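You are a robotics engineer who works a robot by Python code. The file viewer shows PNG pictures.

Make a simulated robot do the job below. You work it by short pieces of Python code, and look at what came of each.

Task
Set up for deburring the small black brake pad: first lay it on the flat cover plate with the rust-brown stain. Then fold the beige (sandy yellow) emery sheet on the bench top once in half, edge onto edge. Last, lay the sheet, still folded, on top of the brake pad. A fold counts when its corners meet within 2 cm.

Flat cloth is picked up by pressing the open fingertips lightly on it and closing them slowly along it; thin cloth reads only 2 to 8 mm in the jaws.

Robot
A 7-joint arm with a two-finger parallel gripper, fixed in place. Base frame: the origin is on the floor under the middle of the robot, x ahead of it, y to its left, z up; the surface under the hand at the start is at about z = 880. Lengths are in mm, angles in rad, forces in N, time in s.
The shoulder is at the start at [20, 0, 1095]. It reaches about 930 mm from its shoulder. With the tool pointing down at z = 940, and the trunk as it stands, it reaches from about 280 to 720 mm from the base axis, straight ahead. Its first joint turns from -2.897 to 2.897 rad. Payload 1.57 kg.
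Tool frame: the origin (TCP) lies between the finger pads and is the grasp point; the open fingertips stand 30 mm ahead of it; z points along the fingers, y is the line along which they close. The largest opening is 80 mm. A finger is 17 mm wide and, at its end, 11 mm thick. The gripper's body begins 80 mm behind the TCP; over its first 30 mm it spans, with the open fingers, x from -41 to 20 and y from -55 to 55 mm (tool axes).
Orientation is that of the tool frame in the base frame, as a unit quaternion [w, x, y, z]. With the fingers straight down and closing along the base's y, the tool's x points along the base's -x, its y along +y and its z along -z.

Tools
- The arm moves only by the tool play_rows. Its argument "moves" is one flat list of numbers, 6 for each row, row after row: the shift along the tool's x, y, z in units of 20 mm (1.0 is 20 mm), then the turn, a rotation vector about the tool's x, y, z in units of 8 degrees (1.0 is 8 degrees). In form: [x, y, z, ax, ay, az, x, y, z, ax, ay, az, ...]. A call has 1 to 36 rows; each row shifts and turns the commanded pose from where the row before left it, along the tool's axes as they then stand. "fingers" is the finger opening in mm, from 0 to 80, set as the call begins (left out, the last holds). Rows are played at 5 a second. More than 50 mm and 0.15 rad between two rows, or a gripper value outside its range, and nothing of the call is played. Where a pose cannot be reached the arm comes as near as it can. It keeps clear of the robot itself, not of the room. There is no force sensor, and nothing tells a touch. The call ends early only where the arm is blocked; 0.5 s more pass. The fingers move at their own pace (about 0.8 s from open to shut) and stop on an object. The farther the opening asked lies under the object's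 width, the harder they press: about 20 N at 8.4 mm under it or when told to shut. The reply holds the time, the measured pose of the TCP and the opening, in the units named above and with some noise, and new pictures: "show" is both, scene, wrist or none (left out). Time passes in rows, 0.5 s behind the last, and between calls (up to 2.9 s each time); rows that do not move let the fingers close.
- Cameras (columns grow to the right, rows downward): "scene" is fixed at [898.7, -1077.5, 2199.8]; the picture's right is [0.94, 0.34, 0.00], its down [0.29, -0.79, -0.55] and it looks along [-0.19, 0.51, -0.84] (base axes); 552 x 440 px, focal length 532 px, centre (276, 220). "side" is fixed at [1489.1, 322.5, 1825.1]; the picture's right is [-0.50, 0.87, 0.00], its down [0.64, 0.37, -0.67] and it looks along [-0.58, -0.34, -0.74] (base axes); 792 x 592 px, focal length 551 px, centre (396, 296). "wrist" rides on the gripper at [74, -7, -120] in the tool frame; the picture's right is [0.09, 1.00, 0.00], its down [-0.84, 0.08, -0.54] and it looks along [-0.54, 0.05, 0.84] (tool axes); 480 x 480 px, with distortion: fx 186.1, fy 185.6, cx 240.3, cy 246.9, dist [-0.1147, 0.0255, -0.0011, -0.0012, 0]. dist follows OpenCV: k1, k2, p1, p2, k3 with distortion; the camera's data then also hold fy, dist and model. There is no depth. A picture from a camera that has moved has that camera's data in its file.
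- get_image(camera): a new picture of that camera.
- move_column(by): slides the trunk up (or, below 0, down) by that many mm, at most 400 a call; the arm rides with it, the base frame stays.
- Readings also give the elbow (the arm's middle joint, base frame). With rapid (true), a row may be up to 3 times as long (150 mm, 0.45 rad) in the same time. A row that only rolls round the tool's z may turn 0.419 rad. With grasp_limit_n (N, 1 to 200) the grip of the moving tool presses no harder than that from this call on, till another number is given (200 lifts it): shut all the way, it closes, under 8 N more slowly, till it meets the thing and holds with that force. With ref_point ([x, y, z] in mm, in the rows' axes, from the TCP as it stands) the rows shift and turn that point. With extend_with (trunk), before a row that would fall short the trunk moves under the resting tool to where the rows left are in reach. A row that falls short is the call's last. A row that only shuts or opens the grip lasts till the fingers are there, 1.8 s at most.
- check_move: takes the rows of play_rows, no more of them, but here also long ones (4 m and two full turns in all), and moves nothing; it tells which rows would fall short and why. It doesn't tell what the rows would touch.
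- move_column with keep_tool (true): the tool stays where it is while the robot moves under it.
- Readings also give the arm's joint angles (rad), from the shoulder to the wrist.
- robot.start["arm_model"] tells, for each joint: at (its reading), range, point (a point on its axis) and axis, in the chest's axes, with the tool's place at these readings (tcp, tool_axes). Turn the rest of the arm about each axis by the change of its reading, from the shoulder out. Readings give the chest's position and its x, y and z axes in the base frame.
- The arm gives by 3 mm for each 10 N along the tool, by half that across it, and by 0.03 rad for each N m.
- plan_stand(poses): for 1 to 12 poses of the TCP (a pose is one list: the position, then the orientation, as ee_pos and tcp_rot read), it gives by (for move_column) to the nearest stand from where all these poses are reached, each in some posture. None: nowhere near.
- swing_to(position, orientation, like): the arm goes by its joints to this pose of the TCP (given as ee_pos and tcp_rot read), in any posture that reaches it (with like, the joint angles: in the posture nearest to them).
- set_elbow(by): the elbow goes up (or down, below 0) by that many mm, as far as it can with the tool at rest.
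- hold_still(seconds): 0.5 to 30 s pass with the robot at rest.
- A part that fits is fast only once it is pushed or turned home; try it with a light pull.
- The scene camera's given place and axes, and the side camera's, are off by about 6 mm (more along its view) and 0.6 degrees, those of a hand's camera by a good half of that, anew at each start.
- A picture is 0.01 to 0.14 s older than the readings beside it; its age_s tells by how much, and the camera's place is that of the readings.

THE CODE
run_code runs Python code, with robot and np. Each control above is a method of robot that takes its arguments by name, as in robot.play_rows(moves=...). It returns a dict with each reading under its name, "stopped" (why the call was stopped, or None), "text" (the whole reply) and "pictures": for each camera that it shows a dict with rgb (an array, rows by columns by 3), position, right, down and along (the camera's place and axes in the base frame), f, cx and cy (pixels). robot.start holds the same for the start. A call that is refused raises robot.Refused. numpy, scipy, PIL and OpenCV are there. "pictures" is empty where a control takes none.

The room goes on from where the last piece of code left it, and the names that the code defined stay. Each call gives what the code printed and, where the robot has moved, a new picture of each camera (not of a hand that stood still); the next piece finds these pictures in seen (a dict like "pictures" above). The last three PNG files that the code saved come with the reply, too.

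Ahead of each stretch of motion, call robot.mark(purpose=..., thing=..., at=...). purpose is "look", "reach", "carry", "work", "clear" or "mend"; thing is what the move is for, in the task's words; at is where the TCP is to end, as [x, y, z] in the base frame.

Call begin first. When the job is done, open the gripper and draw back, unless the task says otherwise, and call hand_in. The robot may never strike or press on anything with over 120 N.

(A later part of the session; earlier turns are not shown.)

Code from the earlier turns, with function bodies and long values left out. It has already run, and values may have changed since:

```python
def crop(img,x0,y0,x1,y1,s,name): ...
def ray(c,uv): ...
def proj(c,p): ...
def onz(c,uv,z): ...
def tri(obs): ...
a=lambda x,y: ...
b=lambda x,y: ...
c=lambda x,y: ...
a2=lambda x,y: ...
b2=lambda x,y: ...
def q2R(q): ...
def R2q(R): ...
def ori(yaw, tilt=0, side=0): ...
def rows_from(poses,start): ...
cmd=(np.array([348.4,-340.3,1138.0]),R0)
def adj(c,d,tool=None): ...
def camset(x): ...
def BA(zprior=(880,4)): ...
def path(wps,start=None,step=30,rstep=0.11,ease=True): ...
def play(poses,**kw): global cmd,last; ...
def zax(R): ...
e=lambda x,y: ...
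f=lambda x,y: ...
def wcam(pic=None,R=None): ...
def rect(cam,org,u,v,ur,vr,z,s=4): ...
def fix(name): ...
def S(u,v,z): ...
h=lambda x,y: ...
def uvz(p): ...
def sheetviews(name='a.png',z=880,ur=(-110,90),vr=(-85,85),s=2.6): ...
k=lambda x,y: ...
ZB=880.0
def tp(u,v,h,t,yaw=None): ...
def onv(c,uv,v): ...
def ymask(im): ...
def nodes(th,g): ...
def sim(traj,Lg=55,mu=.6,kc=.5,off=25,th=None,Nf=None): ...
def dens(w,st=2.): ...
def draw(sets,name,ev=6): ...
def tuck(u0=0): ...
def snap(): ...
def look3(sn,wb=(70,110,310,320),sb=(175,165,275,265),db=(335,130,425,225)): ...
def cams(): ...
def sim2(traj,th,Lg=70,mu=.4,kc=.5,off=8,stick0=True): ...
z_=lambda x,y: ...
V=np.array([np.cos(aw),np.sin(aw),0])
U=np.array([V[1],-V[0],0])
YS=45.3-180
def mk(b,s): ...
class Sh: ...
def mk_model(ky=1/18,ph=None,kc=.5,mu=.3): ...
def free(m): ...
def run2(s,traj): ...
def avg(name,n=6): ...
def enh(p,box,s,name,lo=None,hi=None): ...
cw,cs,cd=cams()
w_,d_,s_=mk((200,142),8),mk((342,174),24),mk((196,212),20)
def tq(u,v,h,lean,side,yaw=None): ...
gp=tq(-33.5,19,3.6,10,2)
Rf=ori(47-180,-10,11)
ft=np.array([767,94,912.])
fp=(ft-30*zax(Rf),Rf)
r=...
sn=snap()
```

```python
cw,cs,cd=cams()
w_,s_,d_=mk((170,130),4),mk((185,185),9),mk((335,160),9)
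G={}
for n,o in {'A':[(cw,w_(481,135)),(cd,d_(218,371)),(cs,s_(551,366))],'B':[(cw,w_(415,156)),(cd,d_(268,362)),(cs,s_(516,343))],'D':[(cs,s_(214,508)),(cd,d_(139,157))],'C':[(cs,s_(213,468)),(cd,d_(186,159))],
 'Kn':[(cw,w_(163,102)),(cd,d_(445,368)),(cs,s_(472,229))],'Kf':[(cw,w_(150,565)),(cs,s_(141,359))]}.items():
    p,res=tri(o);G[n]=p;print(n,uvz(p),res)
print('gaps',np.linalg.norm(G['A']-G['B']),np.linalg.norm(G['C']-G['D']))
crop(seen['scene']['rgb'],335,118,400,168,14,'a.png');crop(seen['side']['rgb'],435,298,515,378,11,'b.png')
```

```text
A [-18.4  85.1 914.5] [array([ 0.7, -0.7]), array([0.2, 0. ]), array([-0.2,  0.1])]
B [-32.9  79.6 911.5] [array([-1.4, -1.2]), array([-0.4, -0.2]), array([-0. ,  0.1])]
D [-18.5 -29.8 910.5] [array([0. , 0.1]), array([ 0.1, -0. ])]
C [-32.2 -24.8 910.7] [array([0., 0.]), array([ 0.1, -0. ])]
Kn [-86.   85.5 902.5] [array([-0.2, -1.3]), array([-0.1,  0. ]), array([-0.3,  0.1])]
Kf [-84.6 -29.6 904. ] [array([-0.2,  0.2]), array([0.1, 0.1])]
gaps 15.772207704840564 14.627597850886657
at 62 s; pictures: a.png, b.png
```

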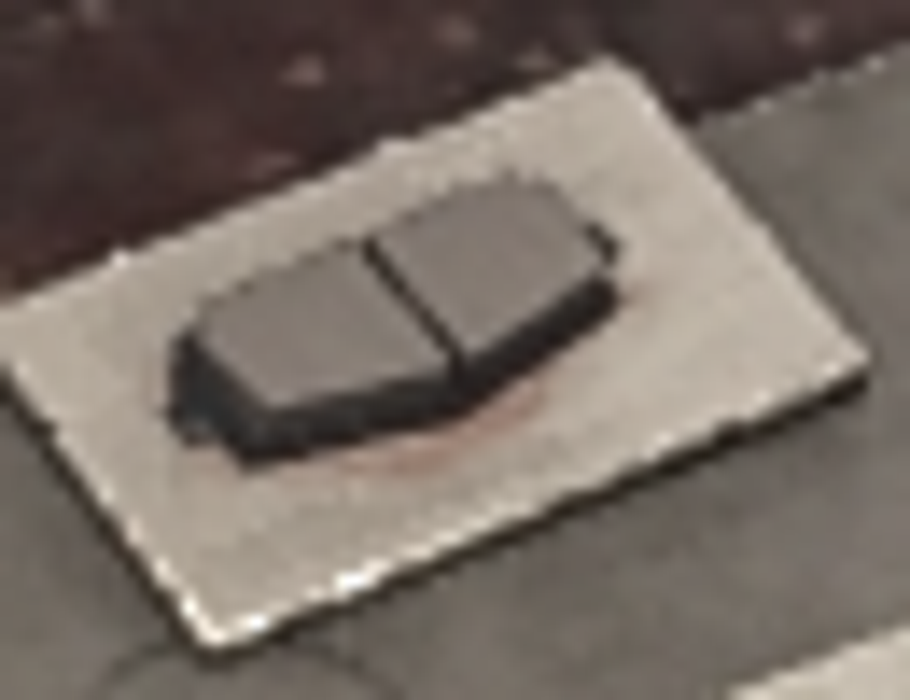

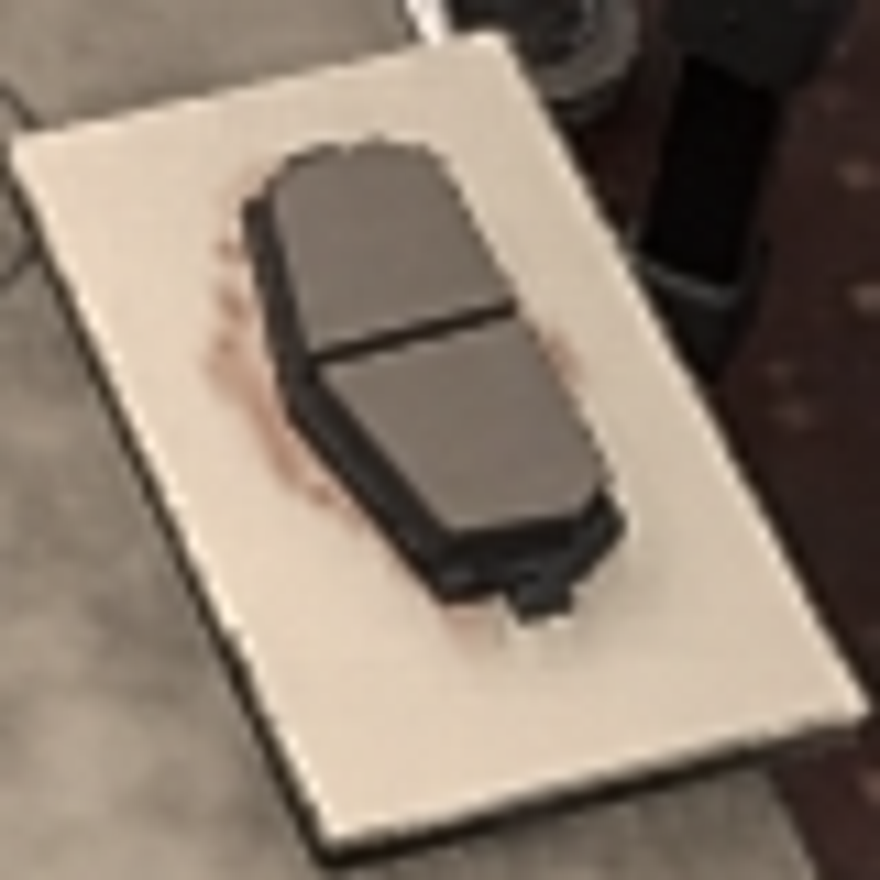

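```python
s_,d_=mk((335,118),14),mk((435,298),11)
g1,r1=tri([(cs,s_(370,238)),(cd,d_(516,308))]);g2,r2=tri([(cs,s_(455,357)),(cd,d_(312,358))]);print(g1,r1,g2,r2)
padc=(g1+g2)/2+1.5*(g1-g2)/np.linalg.norm(g1-g2);print(padc,np.degrees(np.arctan2(*(g1-g2)[1::-1]))-90)
Rf=ori(47-180,-13,7)
ft=np.array([padc[0],padc[1],913.])-1.0*V;fp=(ft-30*zax(Rf),Rf)
print('wrist dist',np.linalg.norm(fp[0]-225*zax(Rf)-[20,0,1095]))
hv=(fp[0]+[0,0,38],Rf)
wps=[(np.array([490,-290,995.]),ori(YS+1,-11,3)),(np.array([660,-20,1000.]),ori(-133,-13,6)),hv]
ps=path(wps,step=30)
print(len(ps),robot.check_move(moves=rows_from(ps+[fp],cmd))['text'])
print('min clearance to filter axis',min(np.linalg.norm(p[0][:2]-[722,-198]) for p in ps))
```

```text
[750.6 113.5 908.6] [array([-0.1, -0.2]), array([-0.3,  0.3])] [779.3  84.7 907.2] [array([0.1, 0.2]), array([ 0.2, -0.2])]
[763.9 100.2 907.9] 44.83851839136989
wrist dist 689.4188355879995
21 every row is in reach
min clearance to filter axis 152.26964280611355
at 62 s; pictures: scene, wrist, side
```

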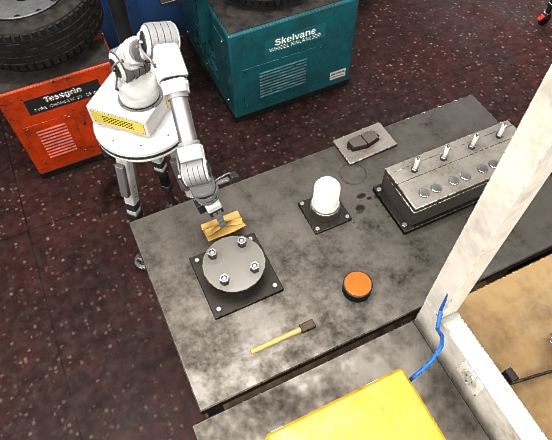

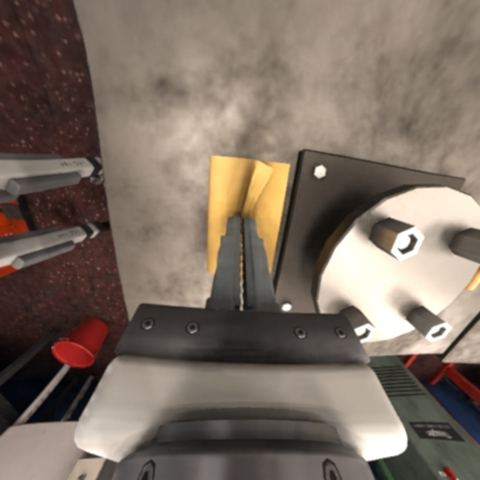

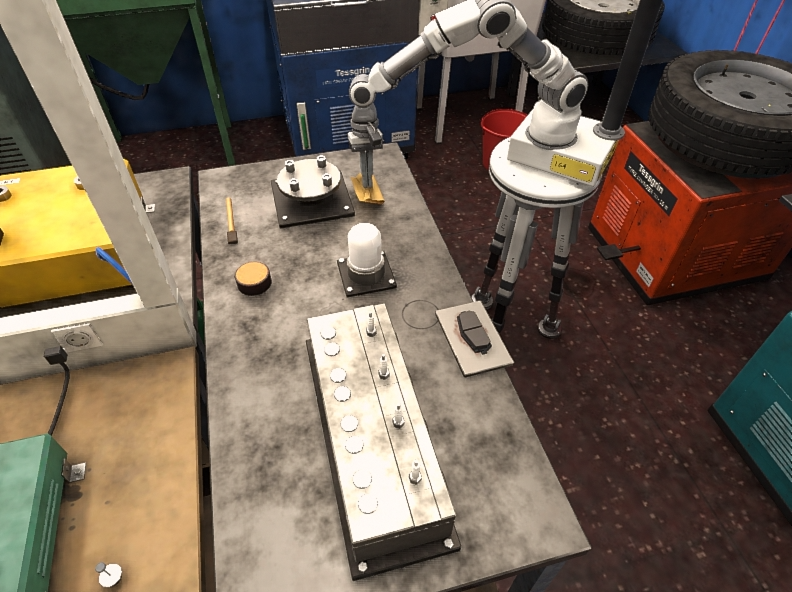

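```python
Rf=ori(-135,-13,7);fp=(ft-30*zax(Rf),Rf);hv=(fp[0]+[0,0,36],Rf)
ps=path([(np.array([490,-290,990.]),ori(YS+.5,-11,3)),(np.array([660,-20,995.]),ori(-135,-13,6)),hv],step=30)
t=robot.check_move(moves=rows_from(ps+[fp],cmd))['text'];print(t)
if 'every row' in t:
    robot.mark(purpose='carry',thing='beige emery sheet, folded',at=[float(v) for v in fp[0]])
    r=play(ps)
sn=snap();look3(sn,wb=(160,120,330,310),sb=(325,100,405,175),db=(430,275,520,380))
```

```text
every row is in reach
t 66.8 pos [754.7, 98.1, 976.0] err [-1.2  0.9 -2. ] [ 0.3  0.1 -0.1] open 1.6 stopped None q [-0.215, 1.176, -0.37, 0.55, 0.422, 1.204, 2.347]
at 67 s; pictures: scene, wrist, side, a.png, b.png, c.png
```

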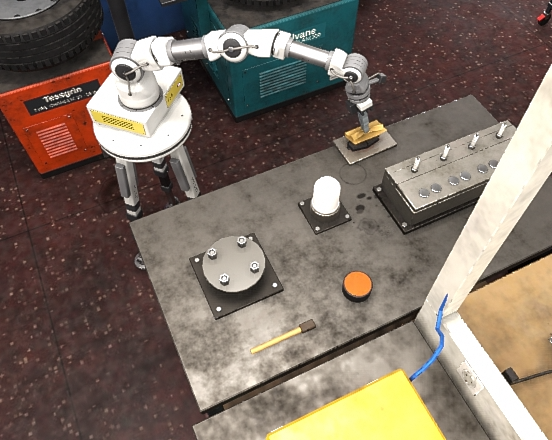

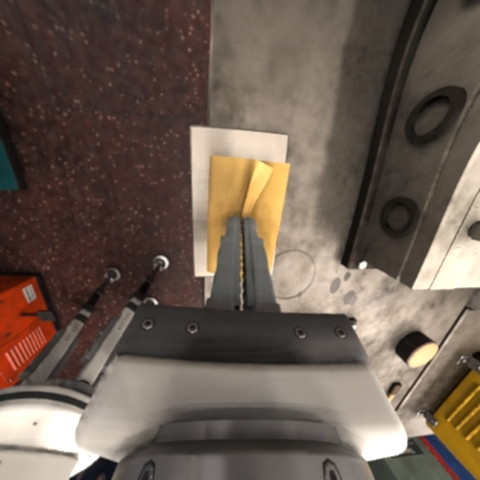

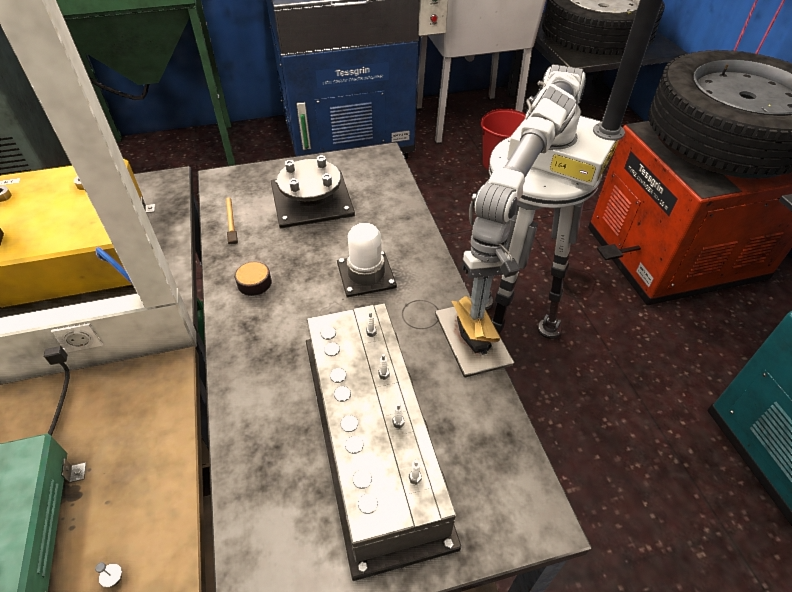

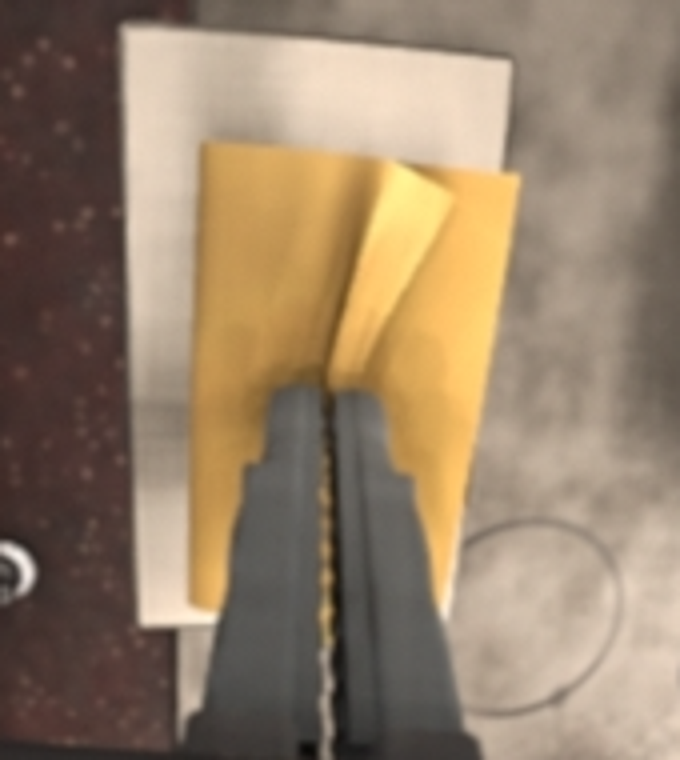

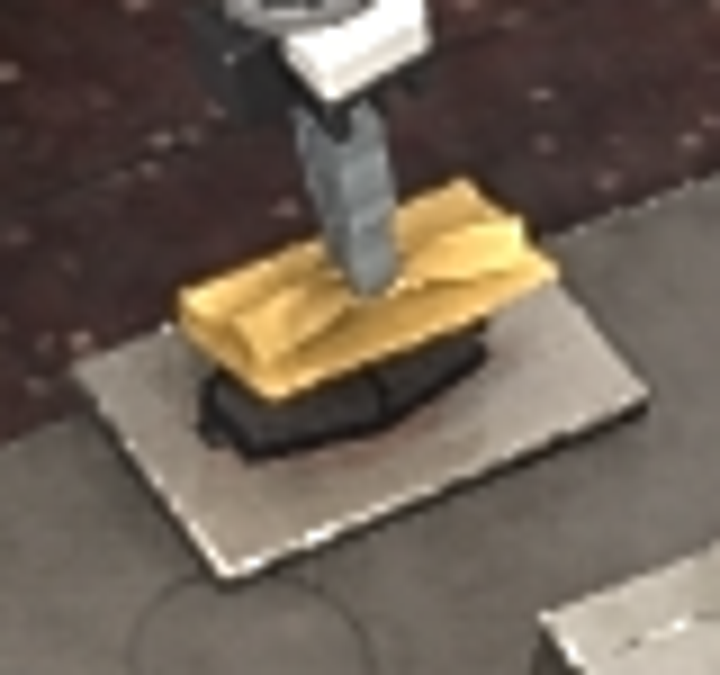

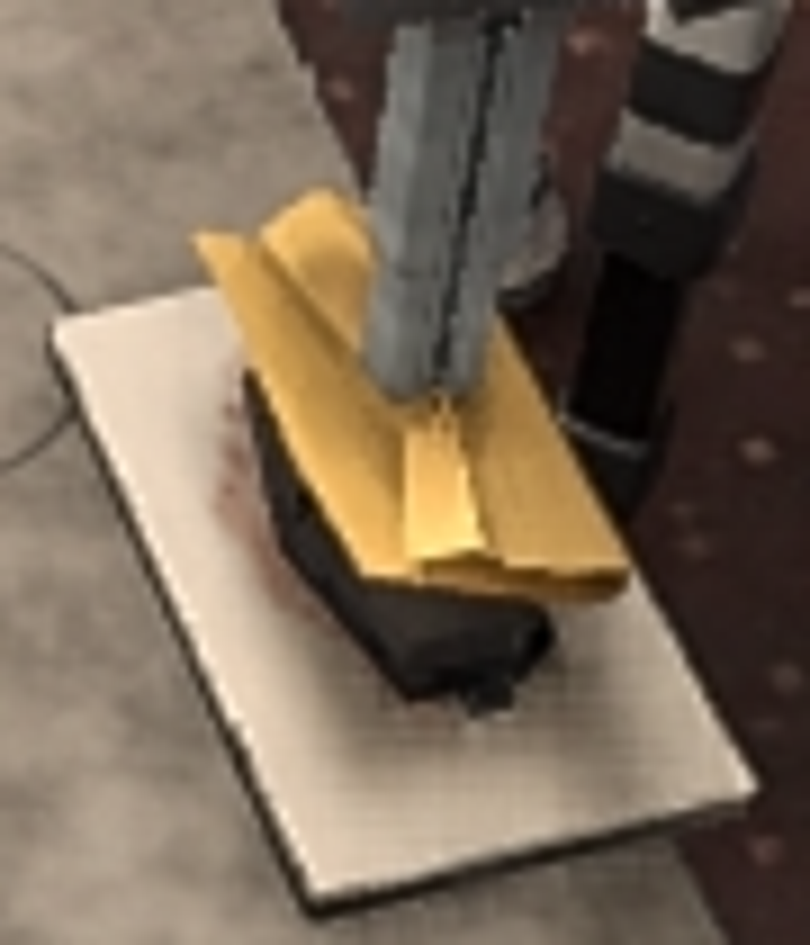

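```python
cw,cs,cd=cams()
def rel(p): return np.array([(p-padc)@U,(p-padc)@V,p[2]])
w_,s_,d_=mk((160,120),4),mk((325,100),9),mk((430,275),9)
G={}
for n,o in {'A':[(cw,w_(521,175)),(cd,d_(360,577)),(cs,s_(561,272))],'B':[(cw,w_(456,196)),(cd,d_(408,566))],'D':[(cs,s_(272,401)),(cd,d_(190,234))],'C':[(cs,s_(268,363)),(cd,d_(258,235))],
 'Kn':[(cw,w_(202,142)),(cd,d_(629,570)),(cs,s_(463,178))],'Kf':[(cw,w_(189,603)),(cs,s_(178,291))]}.items():
    p,res=tri(o);G[n]=p;print(n,rel(p),res)
print('centre',rel((G['A']+G['D']+G['Kn']+G['Kf'])/4),'tip',rel(cmd[0]+30*zax(cmd[1])))
```

```text
A [ 34.   56.6 953.5] [array([-0.5, -1.9]), array([-0.3, -0.5]), array([-0.1,  0.2])]
B [ 21.4  51.4 946.8] [array([-1.7, -1.9]), array([-1. , -0.5])]
D [ 33.2 -57.1 942.8] [array([0., 0.]), array([ 0.1, -0. ])]
C [ 18.7 -50.7 944.9] [array([-0. , -0.1]), array([-0. ,  0.1])]
Kn [-31.9  58.9 936.9] [array([-0.1, -2.6]), array([-0.2, -0.4]), array([-0.3,  0.3])]
Kf [-32.1 -56.  933.5] [array([-0.2,  0.2]), array([0.1, 0.1])]
centre [  0.8   0.6 941.7] tip [ -0.  -1. 949.]
at 67 s; pictures: none, as the robot has not moved
```

```python
fin=(fp[0]+[0,0,3.0],Rf)
robot.mark(purpose='carry',thing='beige emery sheet, folded',at=[float(v) for v in fin[0]])
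r=play(path([fin],step=8))
back=fin[0]-45*zax(Rf)
robot.mark(purpose='clear',thing='beige emery sheet, folded',at=[float(v) for v in back])
r=play([cmd],fingers=18)
r=play(path([(back,Rf)],step=12))
sn=snap();look3(sn,wb=(160,120,330,310),sb=(325,100,405,175),db=(430,275,520,380))
```

```text
t 68.5 pos [754.6, 97.7, 945.1] err [-1.3  0.5  0.1] [ 0.3  0.1 -0.1] open 1.6 stopped None q [-0.22, 1.194, -0.363, 0.607, 0.428, 1.131, 2.33]
t 69.0 pos [754.5, 98.0, 945.1] err [-1.4  0.8  0.1] [-0.2  0.  -0. ] open 17.8 stopped None q [-0.227, 1.192, -0.367, 0.614, 0.424, 1.126, 2.332]
t 70.6 pos [744.9, 95.0, 988.6] err [-0.1  1.2  0.1] [-0.3 -0.2 -0.1] open 17.8 stopped None q [-0.236, 1.101, -0.374, 0.67, 0.414, 1.162, 2.325]
at 71 s; pictures: scene, wrist, side, a.png, b.png, c.png
```

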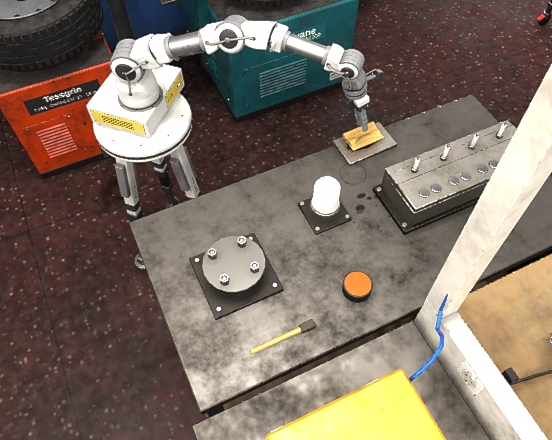

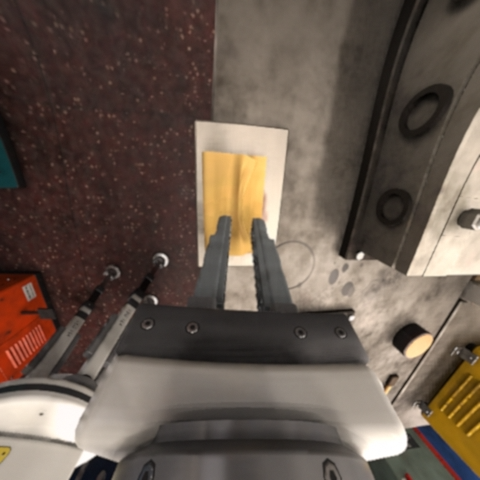

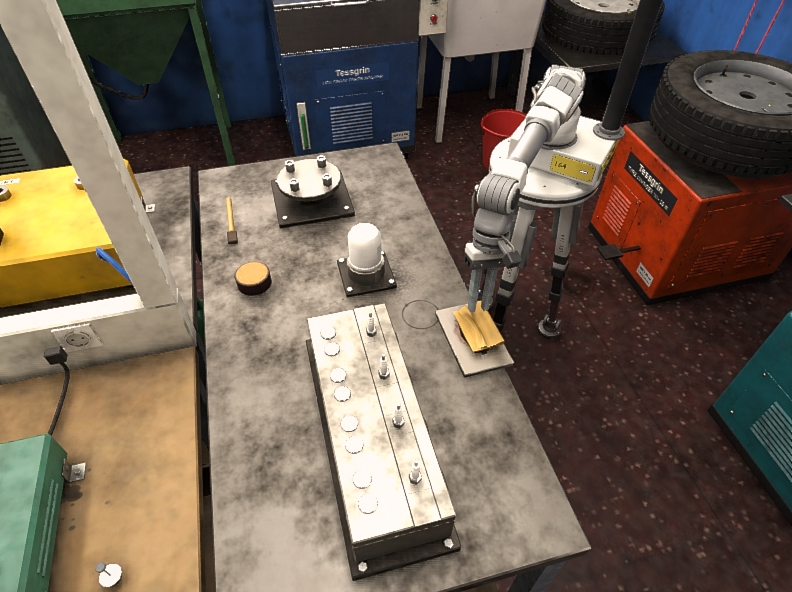

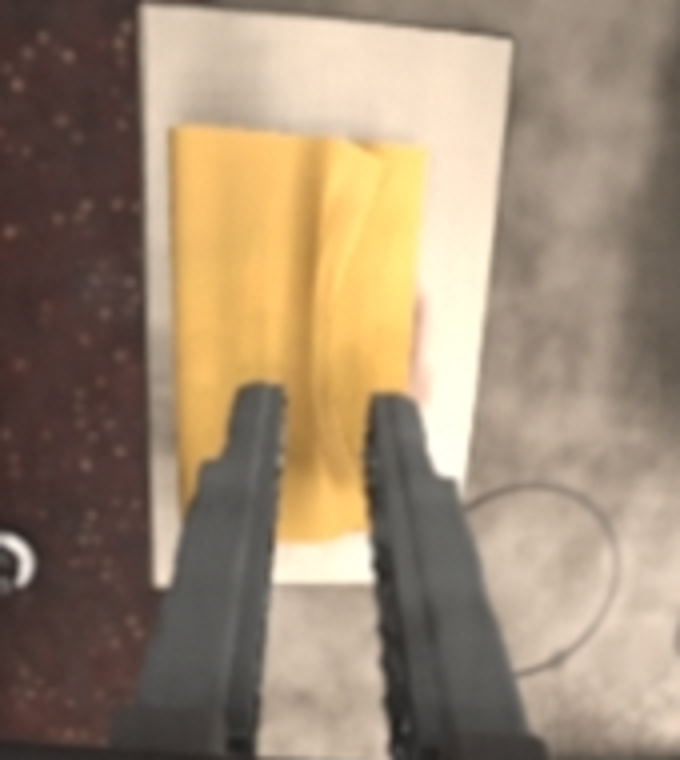

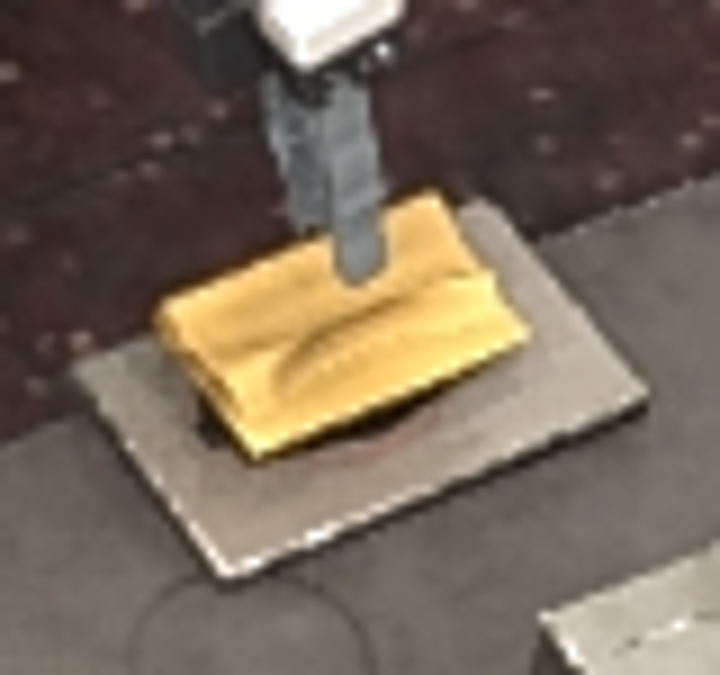

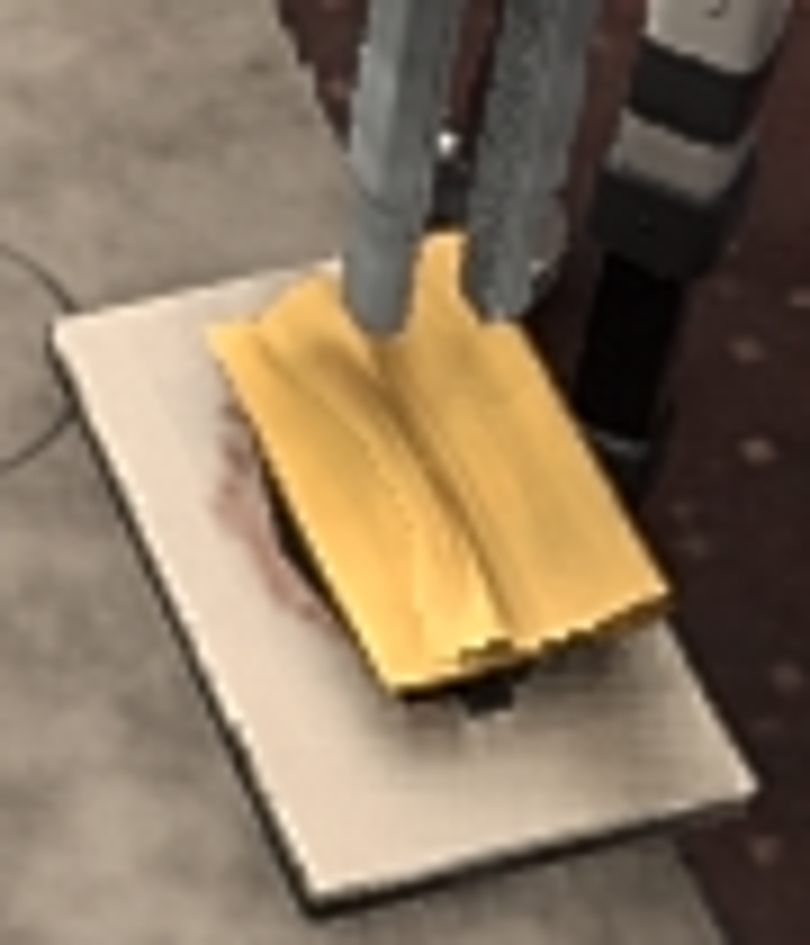

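```python
cw,cs,cd=cams()
G={}
for n,o in {'A':[(cw,w_(429,147)),(cd,d_(394,692)),(cs,s_(533,338))],'B':[(cw,w_(384,157)),(cd,d_(430,667))],'D':[(cs,s_(256,463)),(cd,d_(205,329))],'C':[(cs,s_(248,424)),(cd,d_(252,327))],
 'Kn':[(cw,w_(171,125)),(cd,d_(671,592)),(cs,s_(436,188))],'Kf':[(cs,s_(160,305)),(cd,d_(462,232))]}.items():
    p,res=tri(o);G[n]=p;print(n,rel(p),res)
print('gaps',np.linalg.norm(G['A']-G['B']),np.linalg.norm(G['C']-G['D']))
print('gaps on the plane',np.linalg.norm(onz(cw,w_(429,147),909)-onz(cw,w_(384,157),910)),np.linalg.norm(onz(cs,s_(256,463),909)-onz(cs,s_(248,424),910)),np.linalg.norm(onz(cd,d_(205,329),909)-onz(cd,d_(252,327),910)))
print('centre',rel((G['A']+G['D']+G['Kn']+G['Kf'])/4))
aw_,ad_,as_=avg('wrist'),avg('side'),avg('scene')
enh(aw_,(195,142,280,262),8,'a.png');enh(ad_,(448,295,510,358),16,'b.png');enh(as_,(338,116,390,156),20,'c.png')
```

```text
A [ 23.4  59.3 909.3] [array([-0.8, -1.7]), array([-1. , -0.1]), array([-0.3, -0.1])]
B [ 11.4  54.3 908.4] [array([-0.7, -0.6]), array([-0.4, -0.2])]
D [ 27.7 -56.3 905.8] [array([-0.2, -0.4]), array([-0.5,  0.4])]
C [ 15.8 -52.  909.8] [array([0.1, 0.1]), array([ 0.2, -0.1])]
Kn [-44.9  57.1 921.3] [array([ 0.3, -2.5]), array([-0.4, -0.2]), array([-0.6,  0.1])]
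Kf [-39.  -58.4 921.1] [array([-0. , -0.1]), array([-0. ,  0.1])]
gaps 13.002368327242616 13.173999923061109
gaps on the plane 13.364792833991432 17.19490915286083 11.38233307151404
centre [ -8.2   0.4 914.4]
at 71 s; pictures: a.png, b.png, c.png
```

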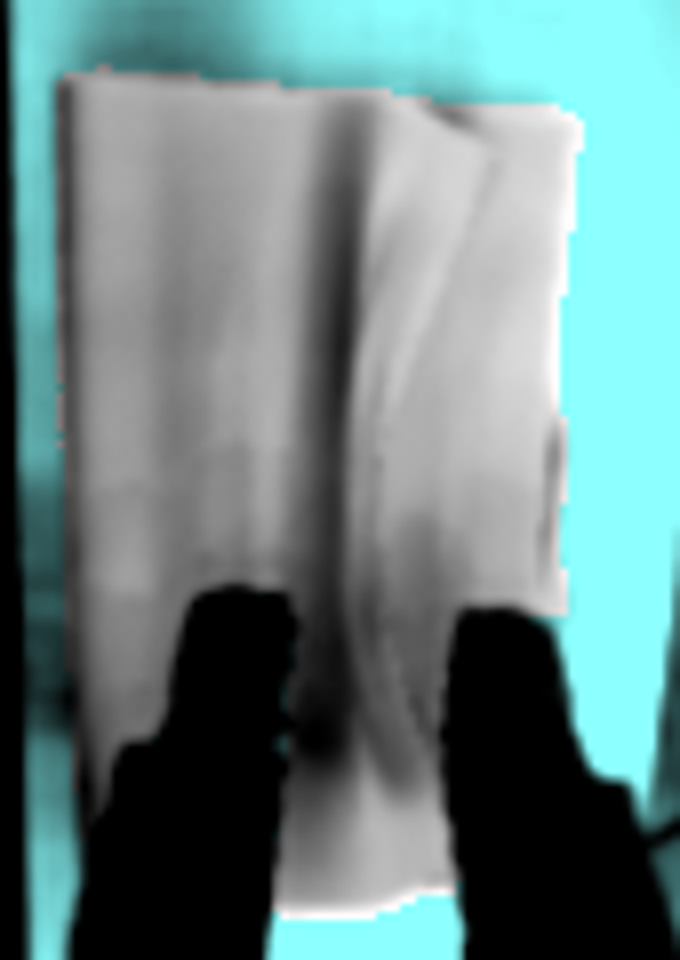

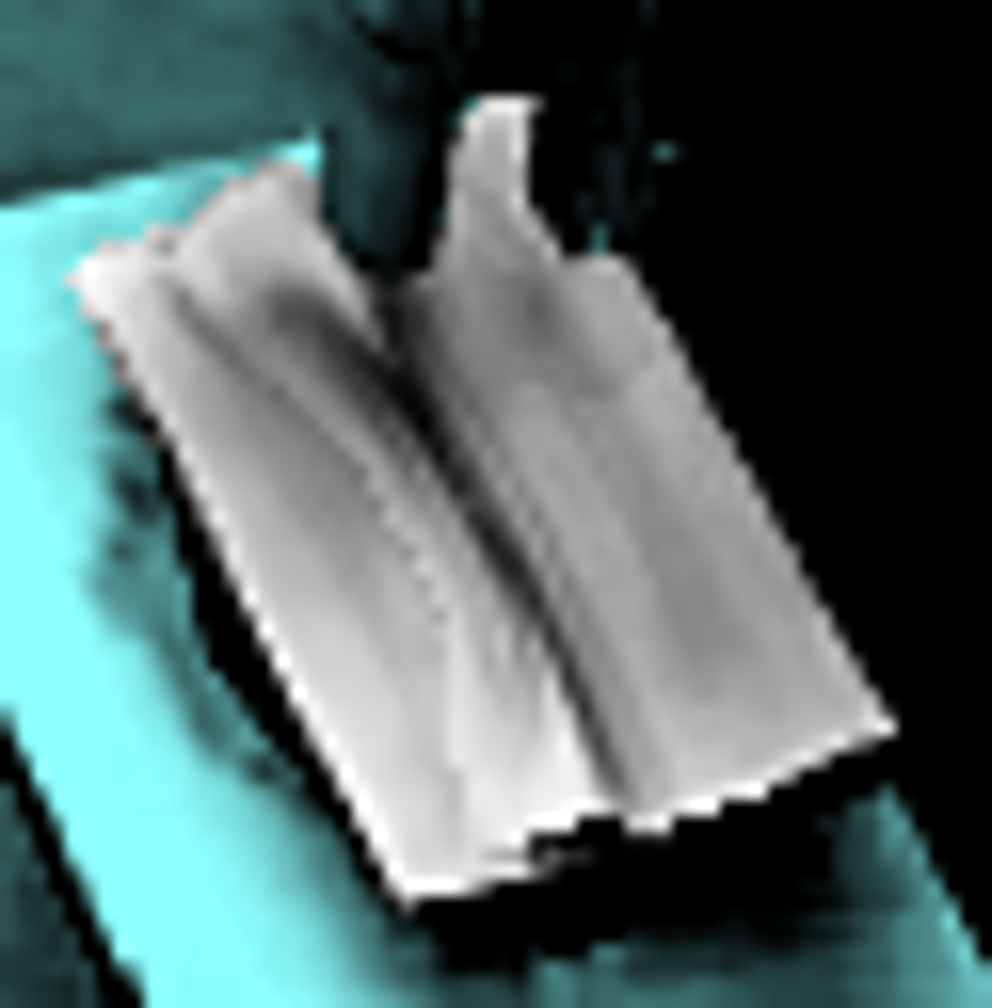

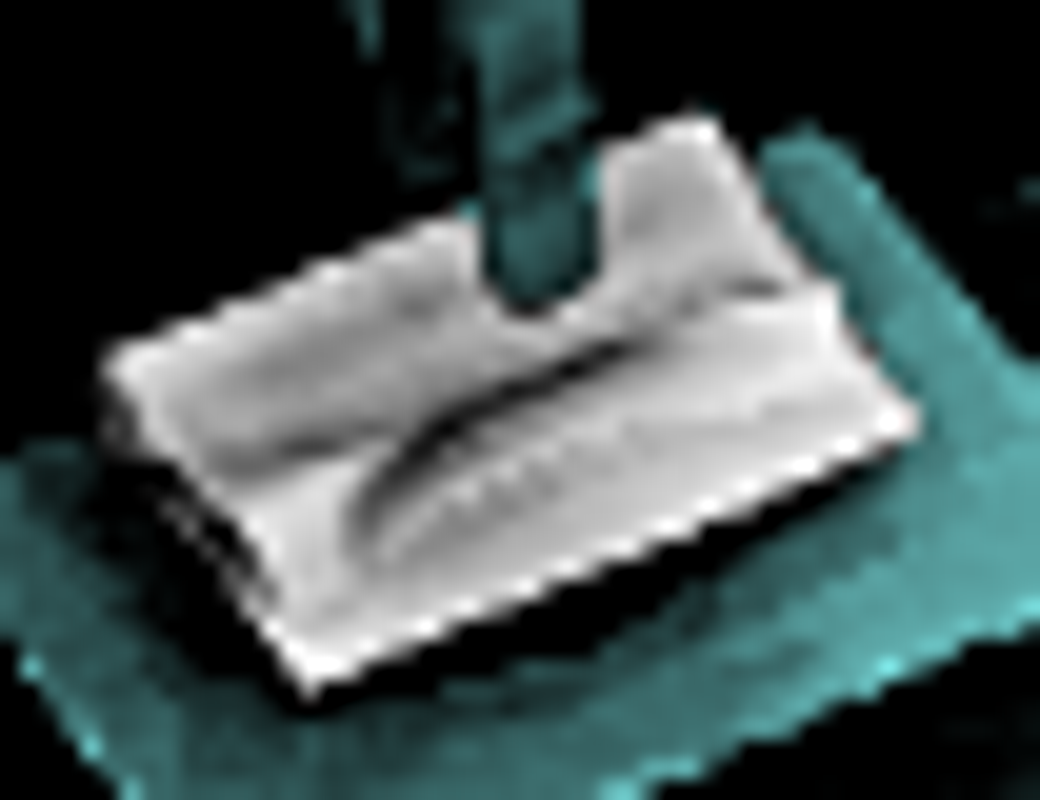

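```python
m_before=ymask(seen['side']['rgb'])[335:360,450:510]
end=(np.array([670,70,1070.]),Rf)
ps=path([end],step=30)
t=robot.check_move(moves=rows_from(ps,cmd))['text'];print(t)
robot.mark(purpose='clear',thing='beige emery sheet, folded',at=[float(v) for v in end[0]])
r=play(ps,fingers=80)
robot.hold_still(seconds=2)
sn=snap();look3(sn,wb=(150,110,330,300),sb=(325,100,405,175),db=(430,275,520,380))
print((m_before^ymask(sn['side']['rgb'])[335:360,450:510]).sum(),m_before.sum())
```

```text
every row is in reach
t 72.1 pos [667.9, 70.4, 1068.9] err [-2.1  0.4 -1.1] [-0.2 -0.3  0. ] open 80.3 stopped None q [-0.309, 0.733, -0.403, 1.143, 0.375, 1.075, 2.236]
6 453
at 74 s; pictures: scene, wrist, side, a.png, b.png, c.png
```

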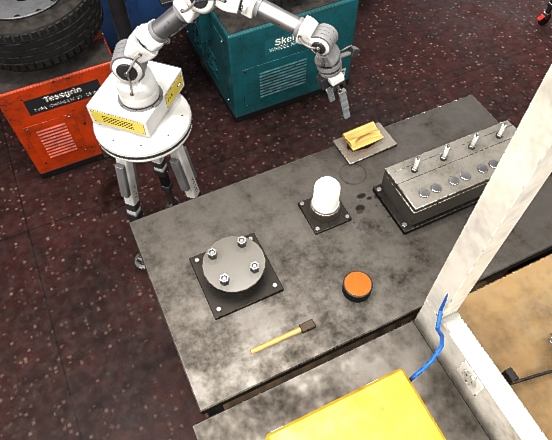

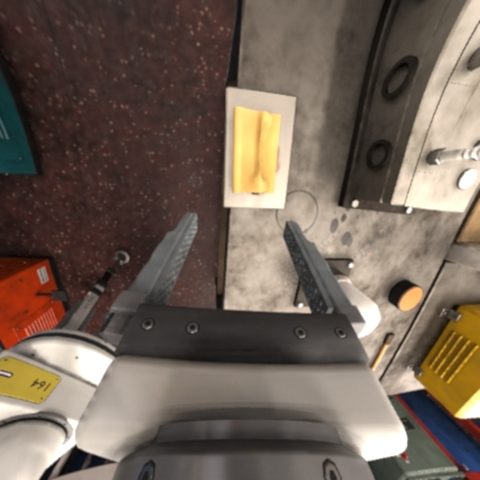

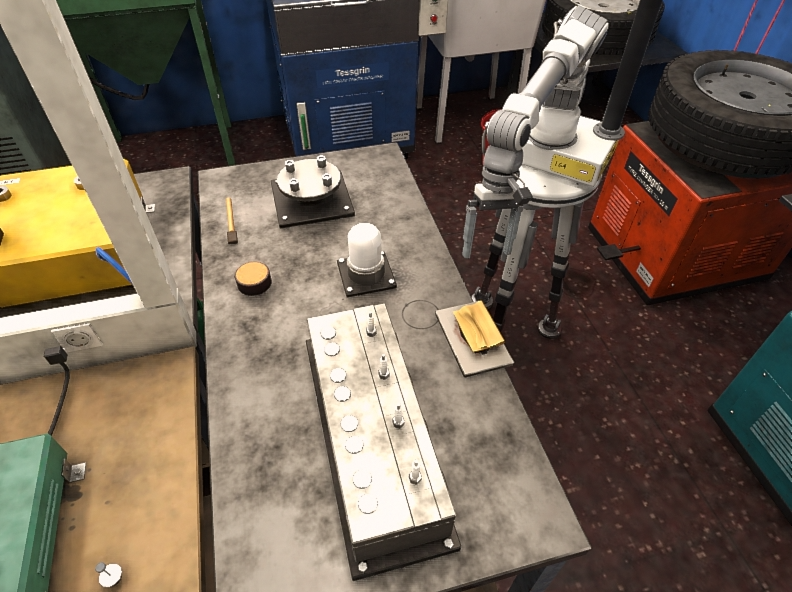

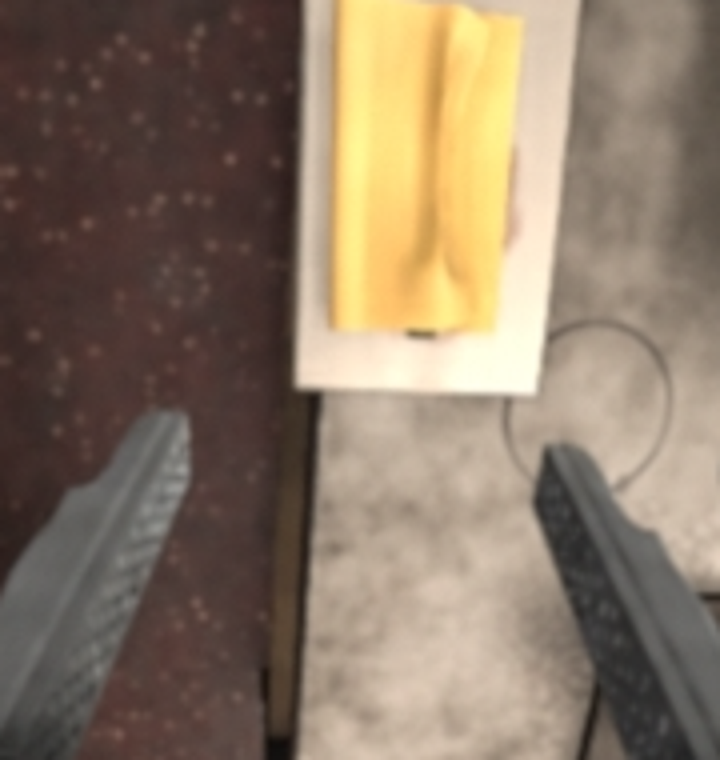

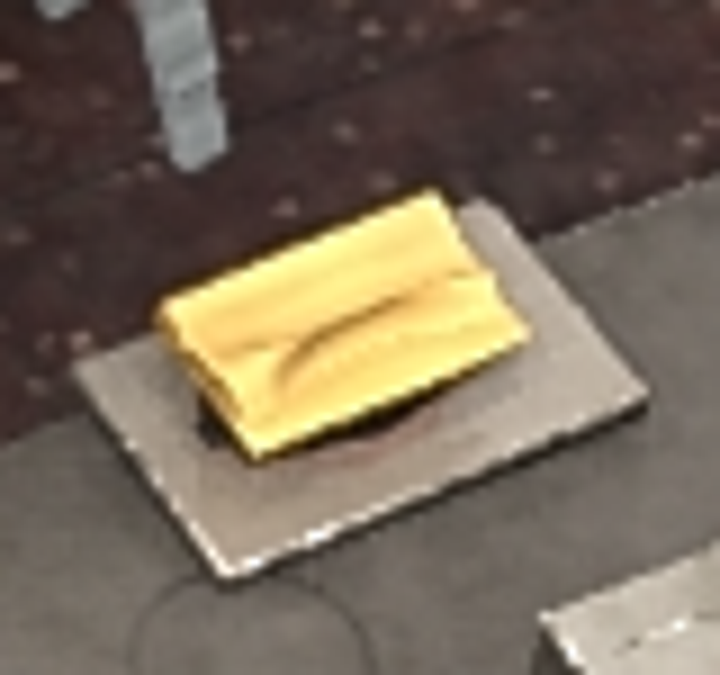

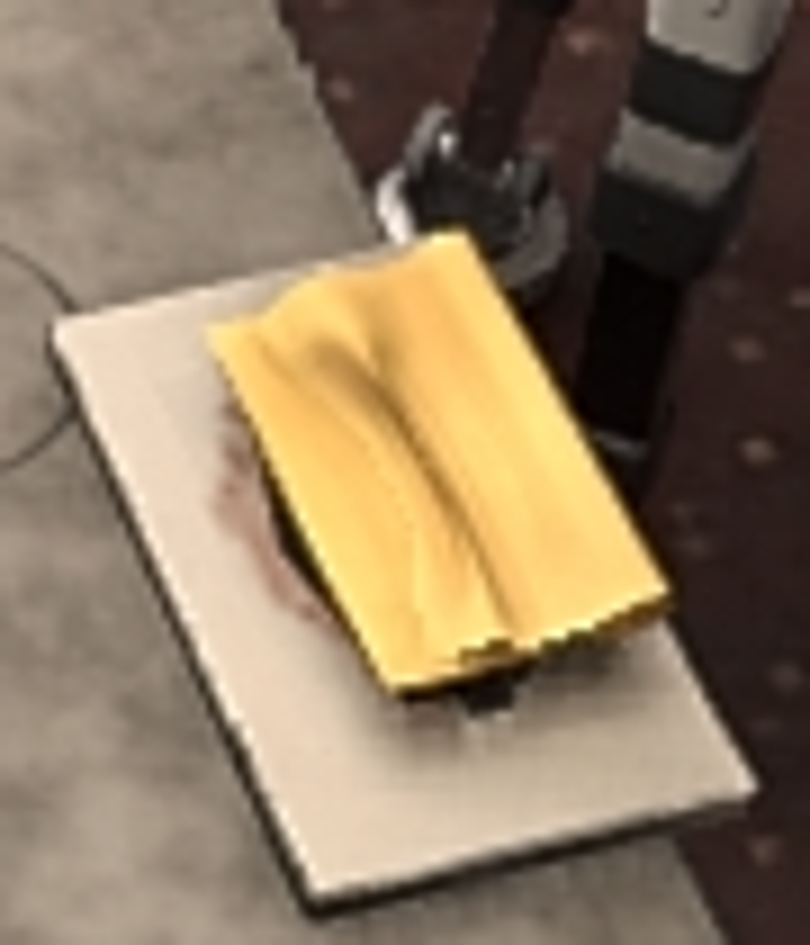

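Request:
hand_in()

```text
Handed in.
```

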